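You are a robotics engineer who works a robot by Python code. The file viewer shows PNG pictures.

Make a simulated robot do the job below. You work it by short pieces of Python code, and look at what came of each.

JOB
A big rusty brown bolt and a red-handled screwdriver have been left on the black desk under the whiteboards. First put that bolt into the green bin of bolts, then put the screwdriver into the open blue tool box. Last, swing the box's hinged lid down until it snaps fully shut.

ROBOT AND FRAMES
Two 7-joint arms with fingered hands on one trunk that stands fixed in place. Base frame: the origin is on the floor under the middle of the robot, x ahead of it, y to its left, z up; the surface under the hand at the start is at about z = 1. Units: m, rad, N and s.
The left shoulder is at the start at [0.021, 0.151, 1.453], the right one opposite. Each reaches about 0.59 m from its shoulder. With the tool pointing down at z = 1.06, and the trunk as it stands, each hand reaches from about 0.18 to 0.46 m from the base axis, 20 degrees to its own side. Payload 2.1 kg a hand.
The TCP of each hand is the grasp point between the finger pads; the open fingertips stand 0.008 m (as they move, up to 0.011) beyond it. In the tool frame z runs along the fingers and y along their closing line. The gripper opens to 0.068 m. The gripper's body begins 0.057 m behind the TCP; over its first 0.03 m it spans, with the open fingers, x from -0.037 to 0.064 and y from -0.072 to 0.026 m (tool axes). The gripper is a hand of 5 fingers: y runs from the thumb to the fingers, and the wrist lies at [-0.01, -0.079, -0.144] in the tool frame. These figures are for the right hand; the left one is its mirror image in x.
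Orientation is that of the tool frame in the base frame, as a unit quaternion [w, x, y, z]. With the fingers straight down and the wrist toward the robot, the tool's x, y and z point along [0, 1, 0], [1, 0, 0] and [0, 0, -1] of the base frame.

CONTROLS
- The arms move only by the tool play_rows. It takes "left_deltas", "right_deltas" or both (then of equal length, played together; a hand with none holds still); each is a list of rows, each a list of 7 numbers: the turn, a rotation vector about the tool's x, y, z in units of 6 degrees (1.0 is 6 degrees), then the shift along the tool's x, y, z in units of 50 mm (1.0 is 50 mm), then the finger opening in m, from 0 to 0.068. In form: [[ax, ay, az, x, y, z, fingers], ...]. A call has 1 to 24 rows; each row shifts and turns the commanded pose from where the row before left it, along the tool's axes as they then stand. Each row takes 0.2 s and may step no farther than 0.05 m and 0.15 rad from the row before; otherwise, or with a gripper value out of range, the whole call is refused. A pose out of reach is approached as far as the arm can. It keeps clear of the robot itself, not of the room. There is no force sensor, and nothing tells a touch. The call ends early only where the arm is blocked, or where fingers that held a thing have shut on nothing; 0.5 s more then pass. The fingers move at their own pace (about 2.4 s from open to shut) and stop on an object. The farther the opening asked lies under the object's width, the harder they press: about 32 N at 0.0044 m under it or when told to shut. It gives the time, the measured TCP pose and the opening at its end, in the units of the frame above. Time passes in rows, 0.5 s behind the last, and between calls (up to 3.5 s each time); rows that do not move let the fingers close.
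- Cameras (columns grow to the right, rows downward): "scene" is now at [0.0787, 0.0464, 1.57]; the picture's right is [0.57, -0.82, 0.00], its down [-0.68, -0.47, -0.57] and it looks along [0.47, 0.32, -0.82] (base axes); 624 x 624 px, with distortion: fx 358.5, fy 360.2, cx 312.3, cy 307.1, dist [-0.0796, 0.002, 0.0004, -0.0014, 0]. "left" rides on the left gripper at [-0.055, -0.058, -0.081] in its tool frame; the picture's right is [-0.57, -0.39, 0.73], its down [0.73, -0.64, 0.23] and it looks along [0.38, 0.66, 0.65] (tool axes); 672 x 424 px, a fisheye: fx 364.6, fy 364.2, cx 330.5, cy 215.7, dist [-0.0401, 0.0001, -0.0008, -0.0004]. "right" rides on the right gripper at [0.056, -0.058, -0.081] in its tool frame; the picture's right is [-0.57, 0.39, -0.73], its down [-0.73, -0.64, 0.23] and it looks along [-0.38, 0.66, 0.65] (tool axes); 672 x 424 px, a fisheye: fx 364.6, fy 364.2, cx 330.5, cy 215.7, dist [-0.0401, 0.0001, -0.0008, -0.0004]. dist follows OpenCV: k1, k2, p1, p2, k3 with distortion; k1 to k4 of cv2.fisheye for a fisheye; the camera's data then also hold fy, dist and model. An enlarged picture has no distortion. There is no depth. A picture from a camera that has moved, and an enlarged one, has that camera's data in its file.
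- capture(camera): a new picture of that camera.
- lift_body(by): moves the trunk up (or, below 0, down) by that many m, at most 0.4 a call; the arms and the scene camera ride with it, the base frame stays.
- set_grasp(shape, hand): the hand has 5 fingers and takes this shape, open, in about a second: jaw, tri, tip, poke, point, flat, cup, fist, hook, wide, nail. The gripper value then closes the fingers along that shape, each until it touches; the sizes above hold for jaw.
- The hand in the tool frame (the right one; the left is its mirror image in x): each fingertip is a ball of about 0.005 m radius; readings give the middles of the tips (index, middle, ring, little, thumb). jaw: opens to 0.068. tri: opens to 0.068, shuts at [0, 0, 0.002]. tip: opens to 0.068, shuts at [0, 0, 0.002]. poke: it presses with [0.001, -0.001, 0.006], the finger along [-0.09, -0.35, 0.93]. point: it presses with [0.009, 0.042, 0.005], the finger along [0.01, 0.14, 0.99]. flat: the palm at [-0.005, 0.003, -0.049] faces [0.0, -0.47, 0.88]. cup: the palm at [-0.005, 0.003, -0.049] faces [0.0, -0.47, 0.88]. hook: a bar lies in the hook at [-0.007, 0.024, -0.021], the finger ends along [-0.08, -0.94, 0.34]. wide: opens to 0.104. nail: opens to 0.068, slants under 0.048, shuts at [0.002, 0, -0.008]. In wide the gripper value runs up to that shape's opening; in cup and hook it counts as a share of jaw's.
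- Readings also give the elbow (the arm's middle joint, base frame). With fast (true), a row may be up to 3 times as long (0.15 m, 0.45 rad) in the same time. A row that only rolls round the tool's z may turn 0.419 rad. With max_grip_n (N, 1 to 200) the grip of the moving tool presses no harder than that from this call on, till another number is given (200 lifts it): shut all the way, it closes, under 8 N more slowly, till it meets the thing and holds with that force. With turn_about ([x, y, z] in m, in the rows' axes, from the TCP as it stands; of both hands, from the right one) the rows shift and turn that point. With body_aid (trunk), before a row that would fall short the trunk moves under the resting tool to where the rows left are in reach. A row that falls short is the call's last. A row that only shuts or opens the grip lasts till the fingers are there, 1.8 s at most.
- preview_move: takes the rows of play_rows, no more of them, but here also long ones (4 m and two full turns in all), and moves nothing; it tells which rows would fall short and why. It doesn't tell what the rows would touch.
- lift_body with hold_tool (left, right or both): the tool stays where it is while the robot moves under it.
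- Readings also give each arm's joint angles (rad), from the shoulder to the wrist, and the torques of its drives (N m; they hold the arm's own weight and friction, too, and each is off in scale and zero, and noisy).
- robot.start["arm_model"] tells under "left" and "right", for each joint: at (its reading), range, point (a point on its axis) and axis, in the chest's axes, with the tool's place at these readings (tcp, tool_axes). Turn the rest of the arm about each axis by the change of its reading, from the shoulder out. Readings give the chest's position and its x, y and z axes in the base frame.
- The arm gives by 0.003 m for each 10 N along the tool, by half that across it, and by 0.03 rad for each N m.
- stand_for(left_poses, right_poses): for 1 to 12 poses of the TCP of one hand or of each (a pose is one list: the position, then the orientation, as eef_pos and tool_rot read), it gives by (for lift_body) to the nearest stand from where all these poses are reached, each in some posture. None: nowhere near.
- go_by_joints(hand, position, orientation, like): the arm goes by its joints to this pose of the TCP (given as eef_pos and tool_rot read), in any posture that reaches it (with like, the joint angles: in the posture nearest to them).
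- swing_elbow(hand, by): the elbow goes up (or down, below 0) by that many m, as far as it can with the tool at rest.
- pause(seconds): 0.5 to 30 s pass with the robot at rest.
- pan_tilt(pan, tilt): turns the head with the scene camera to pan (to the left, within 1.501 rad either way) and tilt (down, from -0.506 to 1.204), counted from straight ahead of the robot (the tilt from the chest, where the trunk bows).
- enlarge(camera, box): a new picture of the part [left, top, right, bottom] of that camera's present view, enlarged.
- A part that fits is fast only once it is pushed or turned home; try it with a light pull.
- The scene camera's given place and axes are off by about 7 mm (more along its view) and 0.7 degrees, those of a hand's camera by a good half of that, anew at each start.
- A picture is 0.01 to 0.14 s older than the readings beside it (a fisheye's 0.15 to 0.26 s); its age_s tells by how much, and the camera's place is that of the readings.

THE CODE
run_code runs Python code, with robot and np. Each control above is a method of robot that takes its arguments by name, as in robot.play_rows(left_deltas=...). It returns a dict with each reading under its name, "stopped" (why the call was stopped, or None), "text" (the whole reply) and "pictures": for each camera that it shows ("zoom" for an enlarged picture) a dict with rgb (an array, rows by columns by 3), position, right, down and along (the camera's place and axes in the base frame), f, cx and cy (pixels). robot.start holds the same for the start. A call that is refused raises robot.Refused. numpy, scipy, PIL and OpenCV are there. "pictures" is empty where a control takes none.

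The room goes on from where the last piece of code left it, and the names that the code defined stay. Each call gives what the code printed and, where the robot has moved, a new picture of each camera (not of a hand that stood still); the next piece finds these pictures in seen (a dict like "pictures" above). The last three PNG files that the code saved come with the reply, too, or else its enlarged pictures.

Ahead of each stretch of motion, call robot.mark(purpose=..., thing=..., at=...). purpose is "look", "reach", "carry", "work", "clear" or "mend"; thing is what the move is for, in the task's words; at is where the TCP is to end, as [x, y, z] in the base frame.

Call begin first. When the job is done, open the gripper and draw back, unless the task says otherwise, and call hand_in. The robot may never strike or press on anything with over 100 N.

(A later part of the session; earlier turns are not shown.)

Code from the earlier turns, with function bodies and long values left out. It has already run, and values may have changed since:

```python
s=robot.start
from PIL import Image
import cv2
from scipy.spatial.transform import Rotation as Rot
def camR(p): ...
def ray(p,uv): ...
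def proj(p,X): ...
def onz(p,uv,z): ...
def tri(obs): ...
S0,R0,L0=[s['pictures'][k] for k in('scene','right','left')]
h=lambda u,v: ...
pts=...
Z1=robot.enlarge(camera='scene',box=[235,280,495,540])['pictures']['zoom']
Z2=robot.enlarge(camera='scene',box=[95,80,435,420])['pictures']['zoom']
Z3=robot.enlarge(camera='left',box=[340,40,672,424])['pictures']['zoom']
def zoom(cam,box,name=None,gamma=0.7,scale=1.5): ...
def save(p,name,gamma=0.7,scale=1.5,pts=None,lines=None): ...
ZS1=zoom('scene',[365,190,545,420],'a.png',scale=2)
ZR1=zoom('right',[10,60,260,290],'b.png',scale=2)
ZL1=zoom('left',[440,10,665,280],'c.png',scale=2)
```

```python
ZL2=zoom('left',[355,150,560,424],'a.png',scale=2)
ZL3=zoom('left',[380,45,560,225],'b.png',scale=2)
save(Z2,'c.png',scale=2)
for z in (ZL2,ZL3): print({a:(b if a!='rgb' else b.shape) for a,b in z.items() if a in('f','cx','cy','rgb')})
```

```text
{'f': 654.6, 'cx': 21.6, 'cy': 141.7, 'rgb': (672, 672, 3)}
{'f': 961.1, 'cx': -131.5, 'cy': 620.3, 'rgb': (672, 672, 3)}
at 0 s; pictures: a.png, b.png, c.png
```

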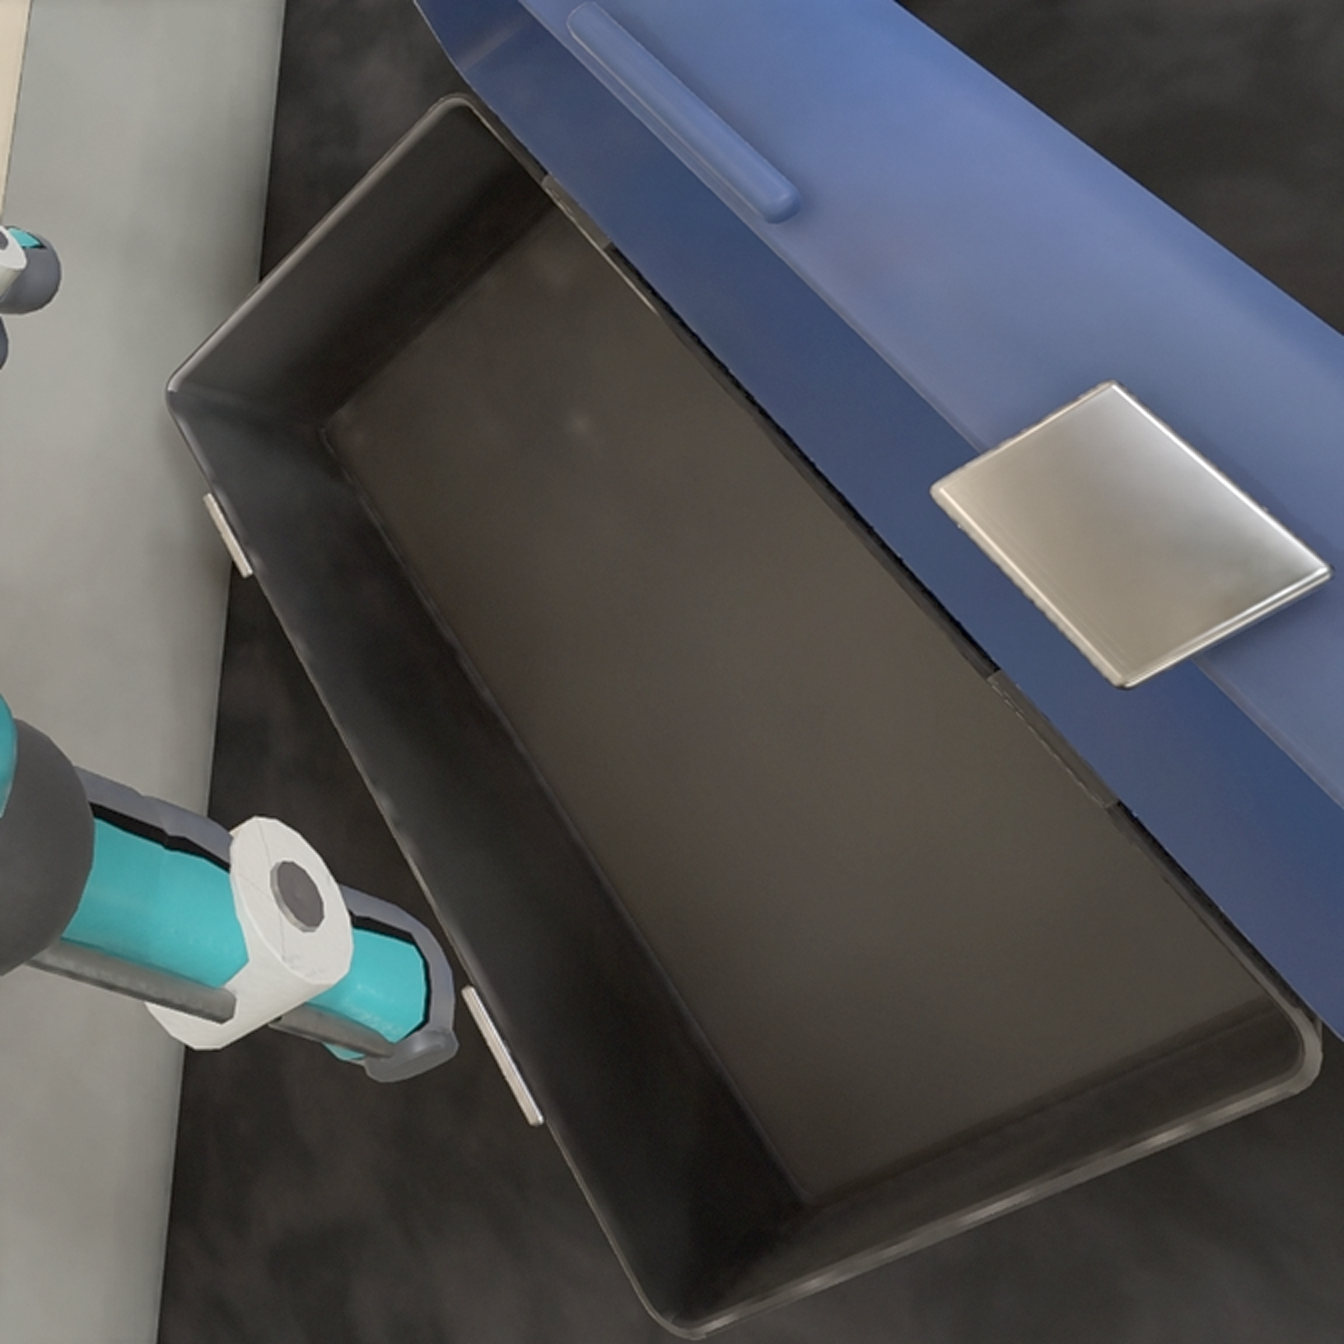

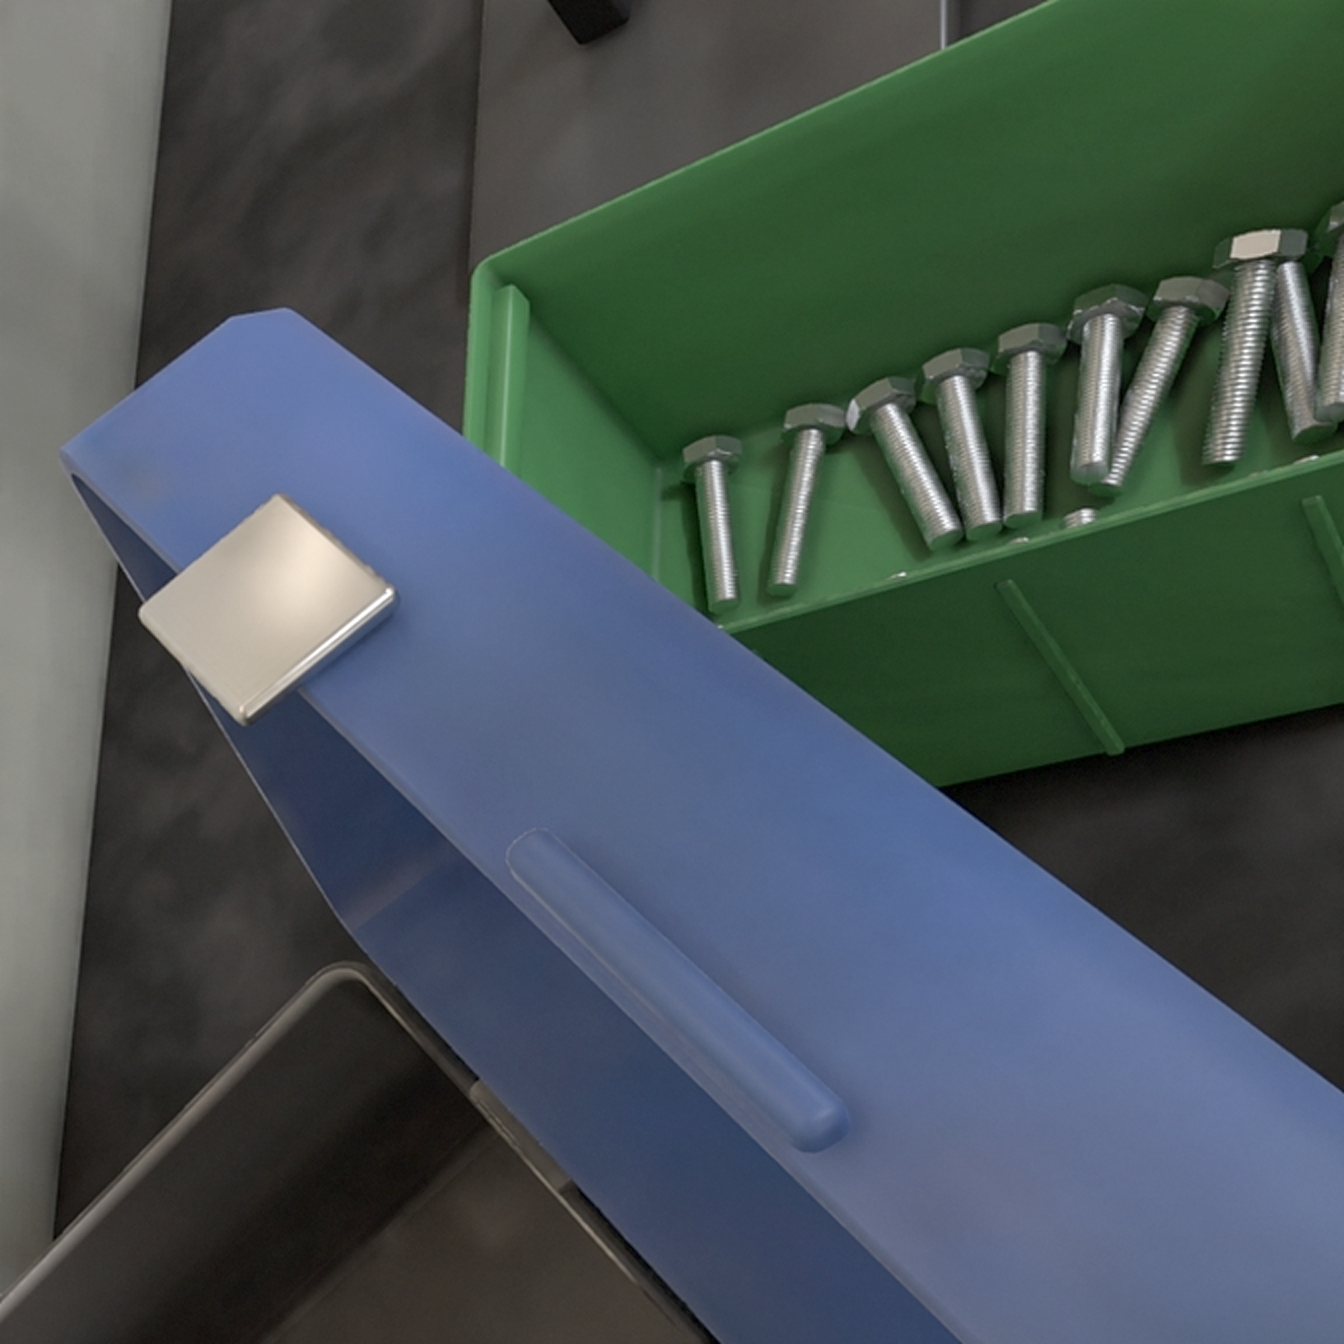

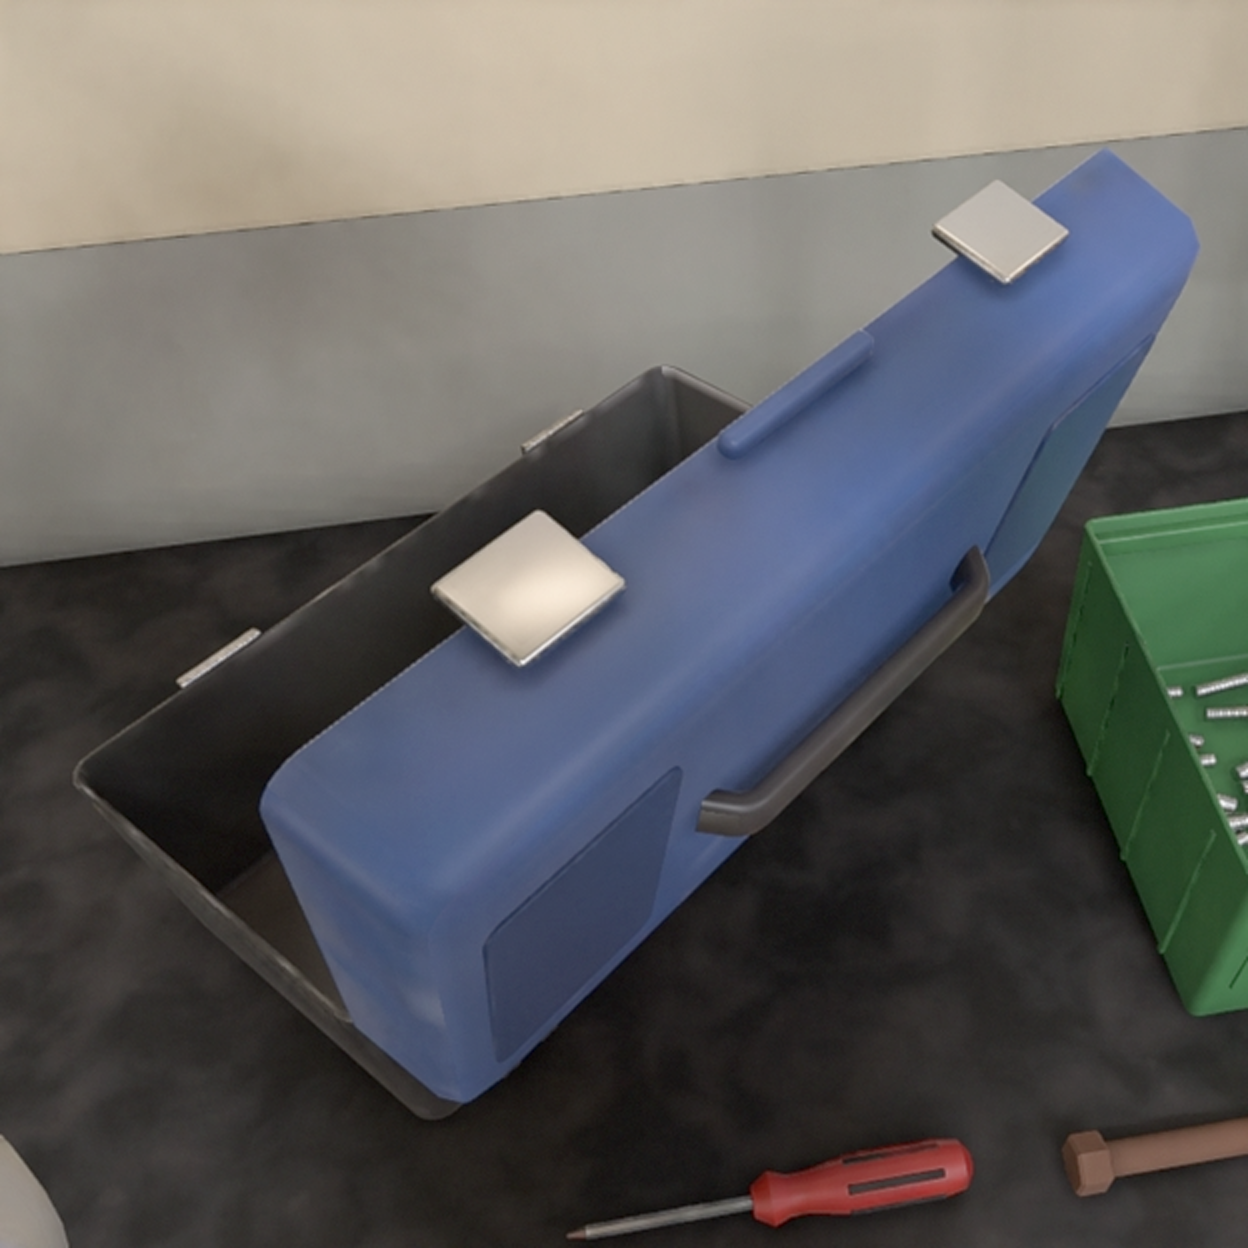

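```python
ZR2=zoom('right',[0,0,130,330],'a.png',scale=2)
save(Z3,'b.png',scale=2)
save(Z1,'c.png',scale=2)
for z in (ZR2,): print({a:(b if a!='rgb' else b.shape) for a,b in z.items() if a in('f','cx','cy','rgb')})
```

```text
{'f': 253.1, 'cx': 542.7, 'cy': 542.7, 'rgb': (672, 672, 3)}
at 0 s; pictures: a.png, b.png, c.png
```

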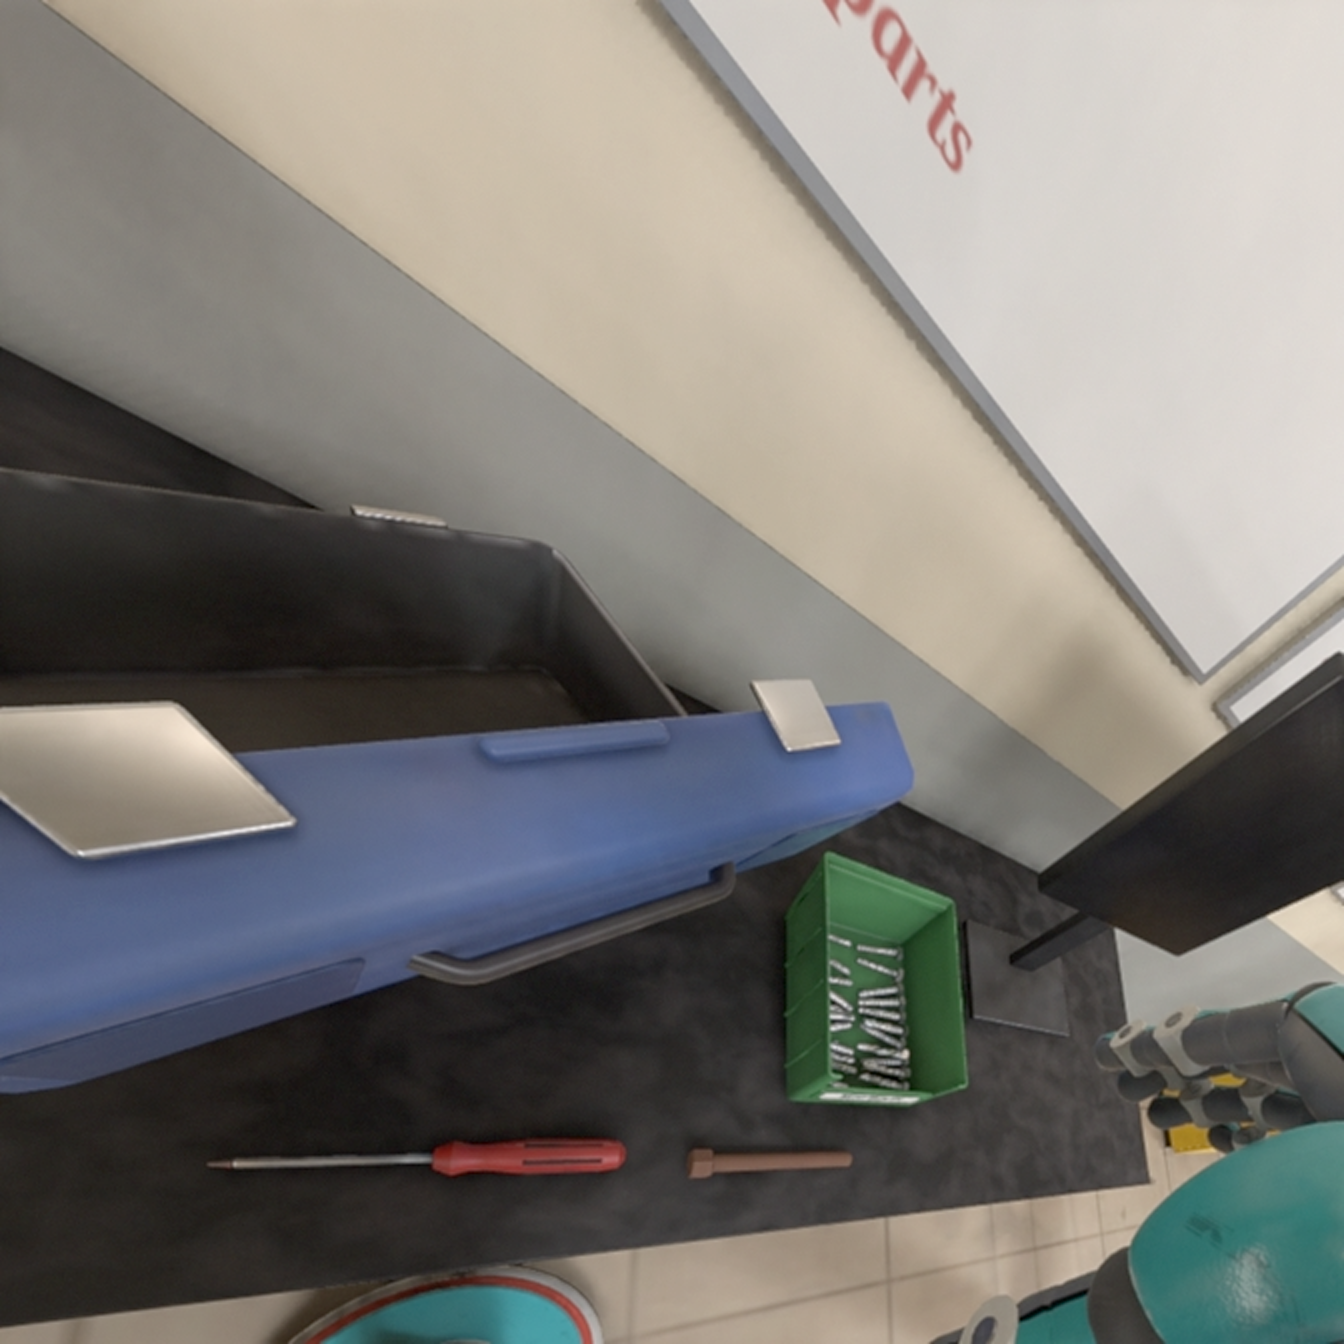

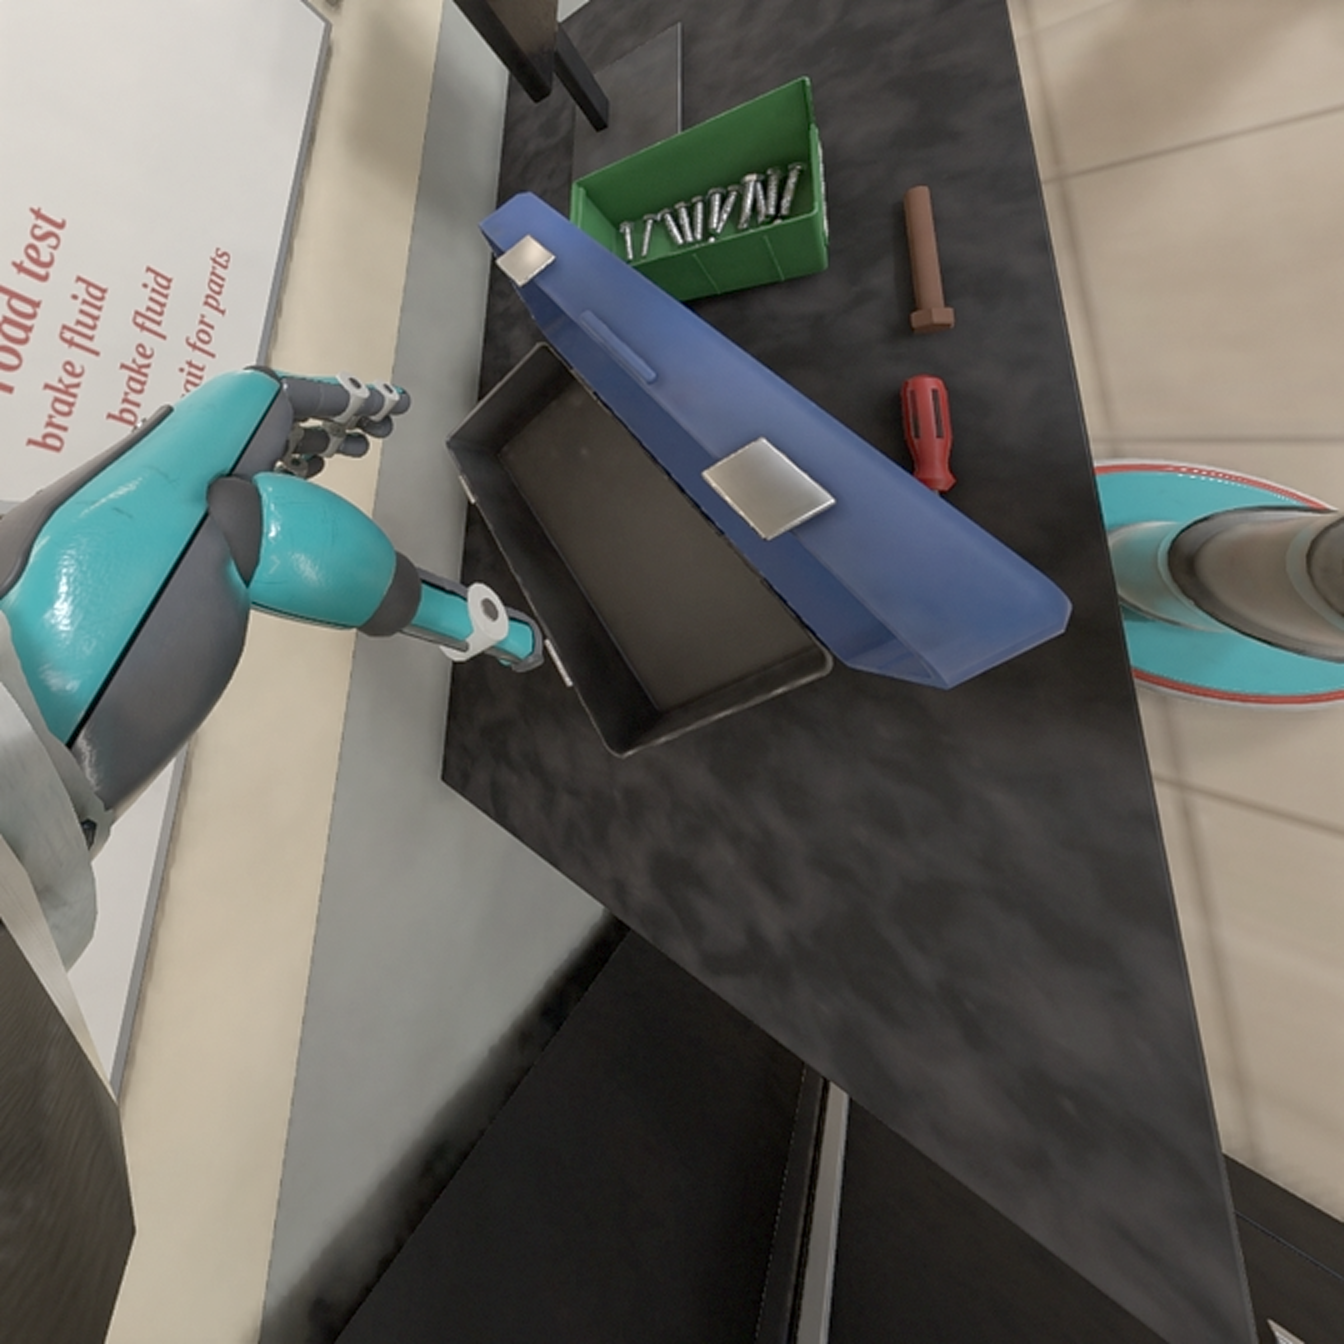

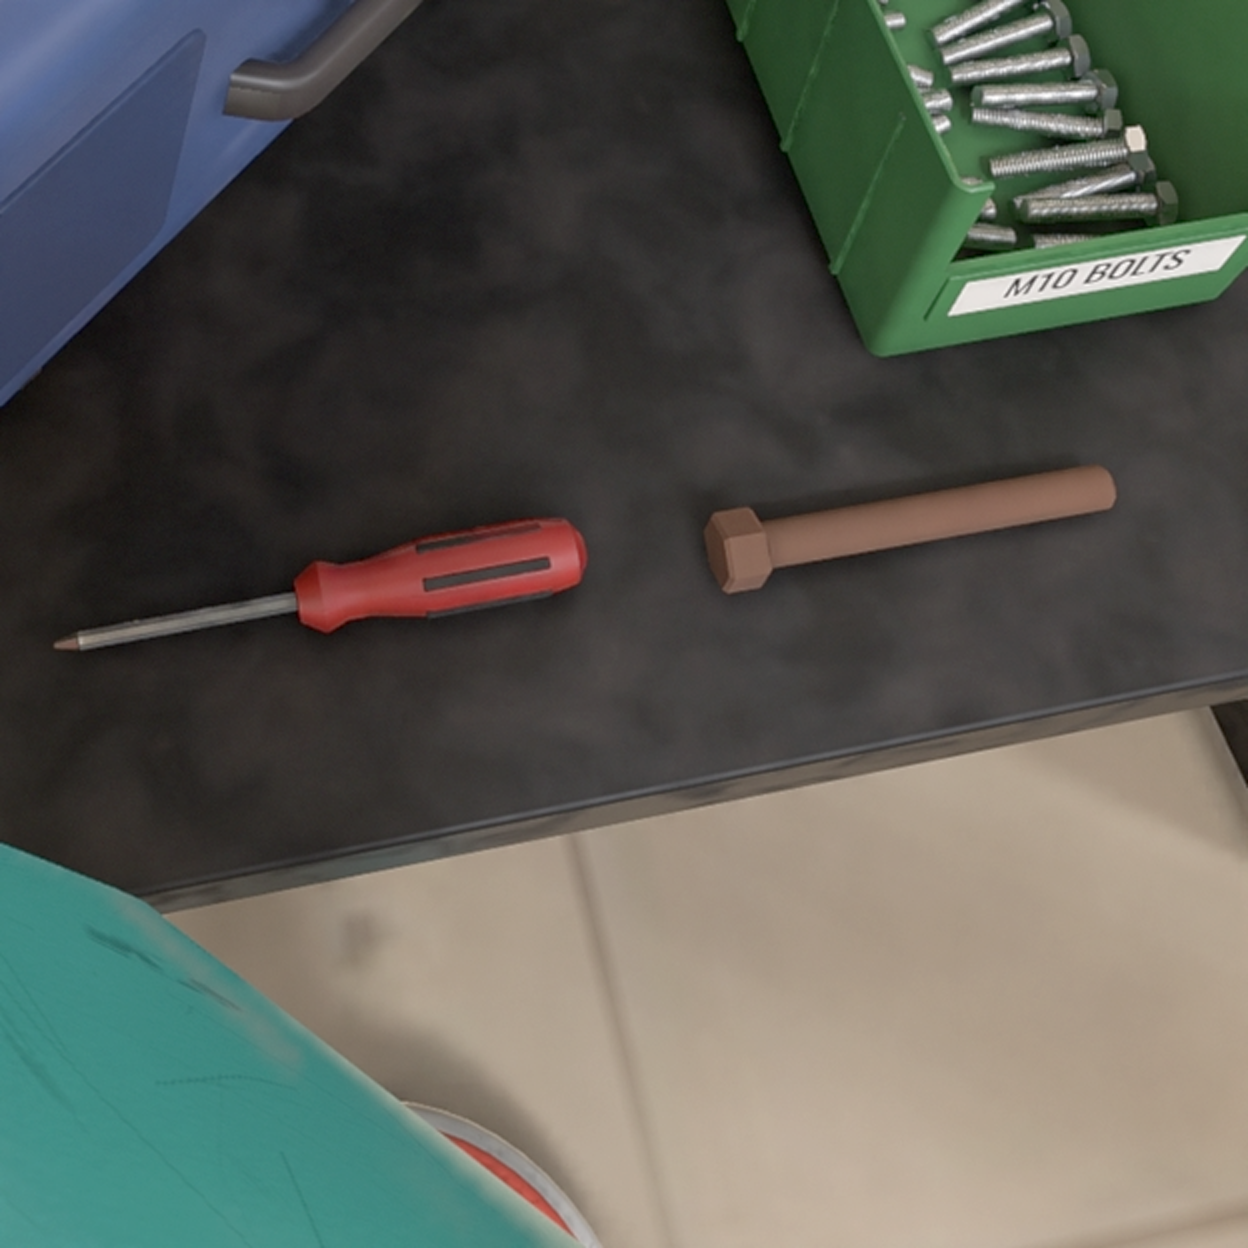

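```python
from scipy.optimize import least_squares
for z in (S0,Z1,Z2,ZS1): z['cam']='scene'
for z in (R0,ZR1,ZR2): z['cam']='right'
for z in (L0,Z3,ZL1,ZL2,ZL3): z['cam']='left'
OBS={
'fA':[(Z2,997,181),(ZR1,974,40),(ZL3,139,611)],
'fB':[(Z2,1068,232),(ZR1,1040,171),(ZL3,278,495)],
'fC':[(Z2,1006,281),(ZR1,932,188),(ZL3,396,593)],
'fD':[(Z2,933,231),(ZR1,854,45),(ZL3,244,721)],
'nA':[(Z2,539,510),(ZR2,177,703),(ZL2,932,490)],
'nB':[(Z2,624,581),(ZR2,295,821),(ZL2,1113,382)],
'nC':[(Z2,520,664),(ZR2,82,856),(ZL2,1332,572)],
'nD':[(Z2,433,590),(ZL2,1123,686)],
'c1':[(Z2,581,413),(ZR2,444,522),(ZL2,208,496)],
'c2':[(Z2,524,448),(ZR2,353,510),(ZL2,247,574)],
'c3':[(Z2,256,632),(ZL2,468,989)],
'c4':[(Z2,180,683),(ZL2,537,1122)],
'boxFF':[(Z2,662,368),(ZR2,552,548),(ZL2,170,390)],
'binBL':[(ZS1,281,156),(ZR1,1012,403)],
'binBR':[(ZS1,677,104),(ZR1,1276,501),(ZL3,479,266)],
'binFR':[(ZS1,1022,624),(ZR1,1302,887),(ZL1,664,776)],
'binFL':[(ZS1,535,706),(ZR1,1020,866)],
'bright':[(ZS1,735,650),(ZR1,1176,822),(ZL3,1254,245)],
'r2b':[(ZS1,333,662),(ZR1,927,741),(ZL3,1116,752)],
'r2t':[(ZS1,401,473),(ZR1,1001,672),(ZL3,1005,584)],
'r1b':[(ZS1,390,802),(ZR1,927,849),(ZL1,633,1032)],
'r1t':[(ZS1,470,622),(ZR1,1002,788),(ZL3,1313,499)],
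'lab1':[(ZS1,521,852),(ZR1,994,913)],
'lab2':[(ZS1,862,760),(ZR1,1206,912)],
'lipR':[(ZS1,901,731),(ZR1,1232,903)],
'btip':[(ZS1,708,1048),(ZR1,1060,1040),(ZL1,802,918)],
'bhead':[(ZS1,281,1121),(ZR1,747,1050),(ZL1,822,1082)],
'stip':[(Z1,54,646),(ZR2,207,1165)],
's1':[(Z1,424,584),(ZR1,377,1048),(ZL1,831,1231)],
's2':[(Z1,550,562),(ZR1,543,1044),(ZL1,825,1171)],
's3':[(Z1,415,548),(ZR1,381,1014),(ZL1,802,1233)],
's4':[(Z1,540,525),(ZR1,546,1011),(ZL1,796,1172)],
'sneck':[(Z1,298,601),(ZR1,191,1040)],
'sbutt':[(Z1,587,551),(ZR1,591,1029)],
'mon':[(S0,1183,526),(ZL1,502,706),(ZR2,1069,1035)],
'post':[(ZS1,975,253),(ZL3,583,43)],
'deskRF':[(ZR2,1149,1184),(ZL1,851,330)],
'deskLB':[(S0,131,468),(Z3,442,779)],
'tile':[(ZR1,1141,1296),(S0,1058,1050)],
}
EQZ=[['fA','fD','nA','nD'],['fB','fC','nB','nC'],['c1','c2','c3','c4'],['binBL','binBR','binFR','binFL'],['r1b','r2b','deskRF','deskLB'],['r1t','r2t']]
CAL={c:np.zeros(6) for c in('scene','right','left')}
def corr(p,cal=None):
    c=(cal or CAL)[p['cam']]
    R=camR(p); R2=R@Rot.from_rotvec(c[3:]).as_matrix()
    q=dict(p); q['position']=p['position']+R@c[:3]; q['right'],q['down'],q['along']=R2.T
    return q
def BA(verbose=True):
    global CAL,P
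    names=list(OBS)
    X0=np.array([tri([(corr(p),h(u,v)) for p,u,v in OBS[n]])[0] for n in names])
    loc=[]
    for i,n in enumerate(names):
        for p,u,v in OBS[n]:
            R=camR(p); loc.append((i,['scene','right','left'].index(p['cam']),np.array(p['position']),R,R.T@ray(p,h(u,v))[1]))
    I=np.array([l[0] for l in loc]);C=np.array([l[1] for l in loc]);O=np.array([l[2] for l in loc]);RR=np.array([l[3] for l in loc]);D=np.array([l[4] for l in loc])
    sig=np.array([[.004,.004,.007,.007,.007,.007],[.0025,.0025,.004,.004,.004,.004],[.0025,.0025,.004,.004,.004,.004]])
    def obsres(x):
        c=x[:18].reshape(3,6);X=x[18:].reshape(-1,3)
        v=np.einsum('nji,nj->ni',RR,X[I]-O)-c[C,:3]
        v=Rot.from_rotvec(c[C,3:]).inv().apply(v); n=np.linalg.norm(v,axis=1,keepdims=True)
        return (v/n-D)/np.hypot(0.0015,0.0005/n)
    def f(x):
        c=x[:18].reshape(3,6);X=x[18:].reshape(-1,3)
        r=[obsres(x).ravel(),(c/sig).ravel()]
        for g in EQZ:
            z=np.array([X[names.index(n),2] for n in g]); r.append((z-z.mean())/0.0015)
        r.append([X[names.index('tile'),2]/0.005])
        return np.concatenate(r)
    o=least_squares(f,np.concatenate([CAL['scene'],CAL['right'],CAL['left'],X0.ravel()]),loss='soft_l1',f_scale=2,x_scale=0.01)
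    cov=np.sqrt(np.diag(np.linalg.inv(o.jac.T@o.jac)))
    CAL=dict(zip(('scene','right','left'),o.x[:18].reshape(3,6)))
    P=dict(zip(names,o.x[18:].reshape(-1,3)))
    e=np.linalg.norm(obsres(o.x),axis=1)
    print(CAL)
    if verbose:
        for i,n in enumerate(names): print(n,P[n],cov[18+3*i:21+3*i],e[I==i].round(1))
BA()
```

```text
{'scene': array([-0.0047,  0.0004,  0.0121,  0.0102, -0.0043,  0.0028]), 'right': array([-0.0025,  0.0024,  0.0068, -0.0023, -0.0005, -0.0055]), 'left': array([-0.0048, -0.0026, -0.0077,  0.0013, -0.0008, -0.0005])}
fA [0.4802 0.2471 1.3382] [0.0076 0.0033 0.0062] [0.5 0.7 0.3]
fB [0.4778 0.2164 1.3304] [0.0075 0.0029 0.0063] [0.3 0.4 0.2]
fC [0.4394 0.219  1.3305] [0.0068 0.0029 0.0063] [0.3 0.2 0. ]
fD [0.4424 0.2502 1.3373] [0.0068 0.0033 0.0062] [0.6 0.6 0.2]
nA [0.2597 0.2644 1.3379] [0.0037 0.0035 0.0062] [0.3 0.2 0.3]
nB [0.2569 0.2337 1.3306] [0.0037 0.003  0.0063] [0.2 0.4 0.3]
nC [0.2195 0.2366 1.3299] [0.0032 0.0031 0.0063] [0.5 0.4 0.1]
nD [0.2219 0.2672 1.3372] [0.0033 0.0035 0.0062] [0.2 0.1]
c1 [0.5034 0.4979 1.1301] [0.0082 0.0079 0.0102] [0.8 0.7 0.2]
c2 [0.4603 0.5017 1.1304] [0.0073 0.008  0.0102] [0.3 0.5 0.2]
c3 [0.2829 0.5148 1.1305] [0.0043 0.0082 0.0102] [0.2 0.2]
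c4 [0.2402 0.5185 1.1305] [0.0038 0.0083 0.0102] [0.2 0.1]
boxFF [0.5596 0.4837 1.1319] [0.0096 0.008  0.0107] [0.2 0.6 0.4]
binBL [0.5754 0.2176 1.1334] [0.0094 0.0033 0.0099] [0.3 0.2]
binBR [0.6786 0.1164 1.1331] [0.0113 0.0029 0.0099] [0.5 0.8 0.6]
binFR [ 0.5154 -0.0433  1.1334] [0.0081 0.0045 0.0099] [0.3 0.4 0.7]
binFL [0.4138 0.058  1.1333] [0.0063 0.003  0.0099] [0.6 0.6]
bright [0.5416 0.0126 1.0447] [0.0089 0.0038 0.0119] [0.3 0.2 0.1]
r2b [0.4827 0.1257 1.0153] [0.0076 0.0028 0.0123] [0.3 0.5 0.2]
r2t [0.4806 0.126  1.1201] [0.0075 0.0026 0.0102] [0.4 0.8 0.6]
r1b [0.4412 0.0843 1.0157] [0.0069 0.003  0.0122] [0.7 0.5 0.2]
r1t [0.4401 0.0859 1.1204] [0.0068 0.0028 0.0101] [0.4 0.5 0.2]
lab1 [0.4283 0.0418 1.0455] [0.0073 0.0034 0.0128] [0.1 0.1]
lab2 [ 0.5028 -0.0312  1.067 ] [0.0089 0.0045 0.0125] [0.3 0.3]
lipR [ 0.5157 -0.0372  1.0721] [0.0092 0.0046 0.0125] [0.2 0.2]
btip [ 0.4153 -0.0325  1.0169] [0.0065 0.0045 0.0125] [0.6 0.5 0.2]
bhead [0.3188 0.0646 1.0222] [0.0048 0.0031 0.0123] [0.3 0.4 0.6]
stip [0.1616 0.236  1.0226] [0.0032 0.0038 0.0135] [0.2 0.2]
s1 [0.245  0.1448 1.0333] [0.0038 0.0027 0.012 ] [0.4 0.3 0.8]
s2 [0.2749 0.1146 1.0318] [0.0041 0.0027 0.012 ] [0.2 0.2 0.3]
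s3 [0.2537 0.154  1.0321] [0.0039 0.0027 0.012 ] [0.4 0.5 0.3]
s4 [0.284  0.1236 1.0327] [0.0043 0.0027 0.012 ] [0.2 0.3 0.1]
sneck [0.2193 0.1787 1.0223] [0.0036 0.0031 0.0133] [0.2 0.2]
sbutt [0.2912 0.1084 1.0162] [0.0047 0.0028 0.0134] [0.6 0.6]
mon [ 0.8226 -0.1571  1.0226] [0.0152 0.0072 0.013 ] [0.5 0.2 0.5]
post [ 0.8612 -0.0066  0.9854] [0.0164 0.0047 0.0139] [0.1 0.1]
deskRF [ 0.7625 -0.4768  1.0154] [0.0134 0.0135 0.0123] [0.4 0.4]
deskLB [0.2474 0.8574 1.0153] [0.0044 0.0154 0.0123] [0.4 0.3]
tile [ 0.6063 -0.6031  0.    ] [0.0059 0.0069 0.005 ] [0.3 0.3]
at 0 s; pictures: none, as the robot has not moved
```

```python
AM=s['arm_model']
def rotm(ax,a):
    ax=ax/np.linalg.norm(ax);K=np.array([[0,-ax[2],ax[1]],[ax[2],0,-ax[0]],[-ax[1],ax[0],0]])
    return np.eye(3)+np.sin(a)*K+(1-np.cos(a))*K@K
AMn={hd:{k:np.array(v,float) for k,v in AM[hd].items()} for hd in AM}
CH0=np.array(s['chest position']);CR=np.array(s['chest axes']).T
def fk(hd,q,dz=0.,full=False):
    m=AMn[hd];R=CR.copy();t=CH0+[0,0,dz];pts=[];Rs=[]
    for i in range(7):
        p=m['point'][i];pts.append(R@p+t)
        Ri=rotm(m['axis'][i],q[i]-m['at'][i]); t=t+R@(p-Ri@p);R=R@Ri;Rs.append((R,t))
    T=R@m['tool_axes'].T
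    return R@m['tcp']+t,T,np.array(pts)
def q2R(q): return Rot.from_quat([q[1],q[2],q[3],q[0]]).as_matrix()
def R2q(R):
    q=Rot.from_matrix(R).as_quat();return [float(q[3]),float(q[0]),float(q[1]),float(q[2])]
for hd in('left','right'):
    p,T,pts=fk(hd,s[hd+'_joint angles']);print(hd,p,s[hd+'_eef_pos']);print(T);print(pts);print('in tool',(pts-p)@T)
    p,T,pts=fk(hd,np.zeros(7));print('zero',p);print(T);print(pts)
r=robot.preview_move(right_deltas=[[0,0,-7.5,-0.4,2.2,6,0.04],[0,0,0,0,0,4,0.04]])
print(r)
```

```text
left [0.249  0.2947 1.5138] [0.2529, 0.2992, 1.5107]
[[-0.0001  1.0001  0.0012]
 [ 1.      0.0001  0.0021]
 [ 0.0021  0.0012 -1.0001]]
[[0.0215 0.0908 1.4541]
 [0.0215 0.15   1.4541]
 [0.0159 0.2129 1.4715]
 [0.021  0.3567 1.5293]
 [0.0704 0.3553 1.5778]
 [0.1697 0.3043 1.6575]
 [0.2028 0.3044 1.6136]]
in tool [[-0.2041 -0.2276  0.059 ]
 [-0.1449 -0.2276  0.0591]
 [-0.0819 -0.2332  0.0418]
 [ 0.062  -0.228  -0.0156]
 [ 0.0607 -0.1785 -0.0641]
 [ 0.0099 -0.0792 -0.1438]
 [ 0.0098 -0.0461 -0.0999]]
zero [-0.0045  0.1402  0.8717]
[[ 0.0001  0.7957 -0.6058]
 [ 1.      0.      0.0001]
 [ 0.     -0.6058 -0.7957]]
[[0.0215 0.0908 1.4541]
 [0.0215 0.15   1.4541]
 [0.0213 0.15   1.3885]
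 [0.0459 0.15   1.2355]
 [0.0203 0.15   1.1711]
 [0.0196 0.15   1.0341]
 [0.0193 0.15   0.9791]]
right [0.2482 0.0374 1.5224] [0.2517, 0.042, 1.5209]
[[ 0.0001  1.0001  0.0016]
 [ 1.     -0.0001  0.0004]
 [ 0.0004  0.0016 -1.0001]]
[[ 0.0215 -0.0925  1.4541]
 [ 0.0215 -0.1517  1.4541]
 [ 0.0724 -0.1619  1.4941]
 [ 0.1889 -0.1623  1.5962]
 [ 0.1955 -0.102   1.6298]
 [ 0.1686  0.0275  1.666 ]
 [ 0.2018  0.0274  1.6222]]
in tool [[-0.13   -0.2268  0.0679]
 [-0.1892 -0.2268  0.0679]
 [-0.1994 -0.1758  0.028 ]
 [-0.1996 -0.0591 -0.074 ]
 [-0.1394 -0.0525 -0.1075]
 [-0.0099 -0.0793 -0.1438]
 [-0.0099 -0.0462 -0.0999]]
zero [-0.0045 -0.1417  0.8716]
[[ 0.0003  0.7957 -0.6058]
 [ 1.     -0.0002  0.0002]
 [ 0.     -0.6058 -0.7957]]
[[ 0.0215 -0.0925  1.4541]
 [ 0.0215 -0.1517  1.4541]
 [ 0.0212 -0.1517  1.3885]
 [ 0.0458 -0.1517  1.2355]
 [ 0.0202 -0.1516  1.1711]
 [ 0.0195 -0.1516  1.034 ]
 [ 0.0193 -0.1516  0.979 ]]
{'stopped': None, 'text': 'right hand would fall short: row 2 (row 2: joint 7 at its end (1 is at the shoulder); short by 0.01 m and 0.0 rad; another posture of the arm reaches the last pose; with body_aid the robot looks for a place from which the rows are in reach)\nright fingertips at the last pose, as now bent (base frame): [[0.384, 0.049, 1.019], [0.392, 0.042, 1.018], [0.4, 0.035, 1.021], [0.406, 0.026, 1.033], [0.332, -0.008, 1.02]]', 'right hand would fall short': 'row 2 (row 2: joint 7 at its end (1 is at the shoulder); short by 0.01 m and 0.0 rad; another posture of the arm reaches the last pose; with body_aid the robot looks for a place from which the rows are in reach)', 'right fingertips at the last pose, as now bent (base frame)': [[0.384, 0.049, 1.019], [0.392, 0.042, 1.018], [0.4, 0.035, 1.021], [0.406, 0.026, 1.033], [0.332, -0.008, 1.02]], 'pictures':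 {}}
at 0 s; pictures: scene
```

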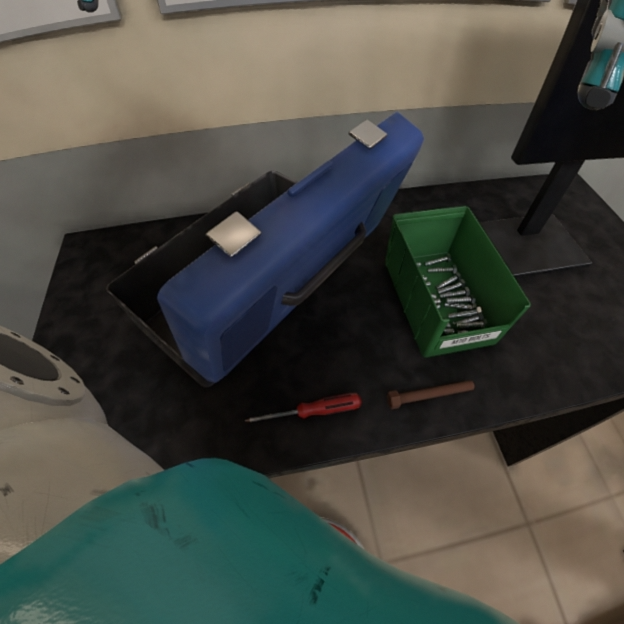

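```python
def boxframe():
    global e1,e2,B0,ZR
    e1=(P['fA']+P['fB']+P['fC']+P['fD']-P['nA']-P['nB']-P['nC']-P['nD']+P['c1']+P['c2']-P['c3']-P['c4']);e1[2]=0;e1/=np.linalg.norm(e1)
    e2=np.cross([0,0,1],e1); B0=(P['c1']+P['c2']+P['c3']+P['c4'])/4; B0[2]=0
boxframe()
tob=lambda X:np.array([(X-B0)@e1,(X-B0)@e2,X[2]])
print(e1,B0)
for n in('fA','fB','nC','nD','boxFF','c1','c4'): print(n,tob(P[n]))
for uv in[(455,95),(300,240),(170,390),(350,750),(680,1337),(1000,1215),(1322,1070),(548,180),(610,248),(992,678),(1115,805)]: print(uv,tob(onz(corr(ZL2),h(*uv),1.133)))
T2=lambda o:tri([(corr(p),h(u,v)) for p,u,v in o])
for n,o in {'hnear':[(Z2,699,815),(ZR1,143,630)],'hfar':[(Z2,977,547),(ZR1,815,421)],'hbendn':[(Z2,752,812),(ZR1,275,648)],'hbendf':[(Z2,975,590),(ZR1,795,470)],'panel':[(Z2,681,769),(ZR1,48,623)],'panelfar':[(Z2,1155,335),(ZR1,1120,313)],'lipn':[(Z2,728,447),(ZR1,303,186),(ZL3,822,1122)],'lidfar':[(Z2,1105,149),(ZR1,1138,87),(ZL3,61,452)],'lidfar2':[(Z2,1190,218),(ZR1,1193,233),(ZL3,230,316)],'lidfar3':[(Z2,1199,246),(ZR1,1191,265),(ZL3,287,307)],'lidnear':[(Z2,262,803),(Z3,947,688)]}.items():
    X,e=T2(o);print(n,X,tob(X),e)
for n,o in {'monBL':[(S0,1027,322),(ZR2,1040,883),(ZL1,320,805)],'monBR':[(ZR2,1177,953),(ZL1,356,560)],'monTL':[(ZR2,1339,654),(ZL1,10,405)],'monTR':[(R0,1057,146),(ZL1,106,68)]}.items(): print(n,*T2(o))
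print([onz(corr(Z1),h(*uv),1.015) for uv in[(150,895),(1240,668)]])
```

```text
[ 0.997  -0.0776  0.    ] [0.3717 0.5082 0.    ]
fA [ 0.1284 -0.252   1.3382]
fB [ 0.1284 -0.2828  1.3304]
nC [-0.1307 -0.2827  1.3299]
nD [-0.1307 -0.2519  1.3372]
boxFF [ 0.1892 -0.0098  1.1319]
c1 [ 0.1321 -0.0001  1.1301]
c4 [-0.1319  0.      1.1305]
(455, 95) [ 0.19   -0.2023  1.133 ]
(300, 240) [ 0.1951 -0.1088  1.133 ]
(170, 390) [ 0.1879 -0.0108  1.133 ]
(350, 750) [ 0.001  -0.0052  1.133 ]
(680, 1337) [-0.1944 -0.0108  1.133 ]
(1000, 1215) [-0.1966 -0.1151  1.133 ]
(1322, 1070) [-0.1949 -0.2014  1.133 ]
(548, 180) [ 0.1287 -0.2071  1.133 ]
(610, 248) [ 0.0891 -0.2072  1.133 ]
(992, 678) [-0.0917 -0.2055  1.133 ]
(1115, 805) [-0.1311 -0.2071  1.133 ]
hnear [0.2668 0.2259 1.2204] [-0.0827 -0.2896  1.2204] [0.0002, 0.0002]
hfar [0.4288 0.2114 1.2276] [ 0.0799 -0.2915  1.2276] [0.0001, 0.0001]
hbendn [0.2821 0.2151 1.2132] [-0.0665 -0.2992  1.2132] [0.0002, 0.0002]
hbendf [0.4162 0.2037 1.2187] [ 0.068  -0.3002  1.2187] [0.0001, 0.0001]
panel [0.2483 0.2138 1.2733] [-0.1002 -0.3032  1.2733] [0.0001, 0.0001]
panelfar [0.5239 0.1914 1.276 ] [ 0.1763 -0.3041  1.276 ] [0.0002, 0.0002]
lipn [0.317  0.2435 1.3316] [-0.034  -0.2682  1.3316] [0.0002, 0.0005, 0.0006]
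lidfar [0.5397 0.2325 1.3295] [ 0.1889 -0.2619  1.3295] [0.0002, 0.0003, 0.0002]
lidfar2 [0.5351 0.1927 1.3171] [ 0.1874 -0.3019  1.3171] [0.0002, 0.0004, 0.0003]
lidfar3 [0.5297 0.1852 1.3115] [ 0.1826 -0.3098  1.3115] [0.0002, 0.0004, 0.0002]
lidnear [0.155  0.2648 1.3211] [-0.1972 -0.2596  1.3211] [0.0002, 0.0002]
monBL [0.7297 0.0763 1.2183] [0.0019, 0.0024, 0.0017]
monBR [ 0.8807 -0.1241  1.2451] [0.0008, 0.0008]
monTL [0.7058 0.0826 1.5607] [0.0002, 0.0002]
monTR [ 0.8997 -0.1348  1.5594] [0.0006, 0.0006]
[array([0.121 , 0.1642, 1.015 ]), array([ 0.3789, -0.0905,  1.015 ])]
at 0 s; pictures: none, as the robot has not moved
```

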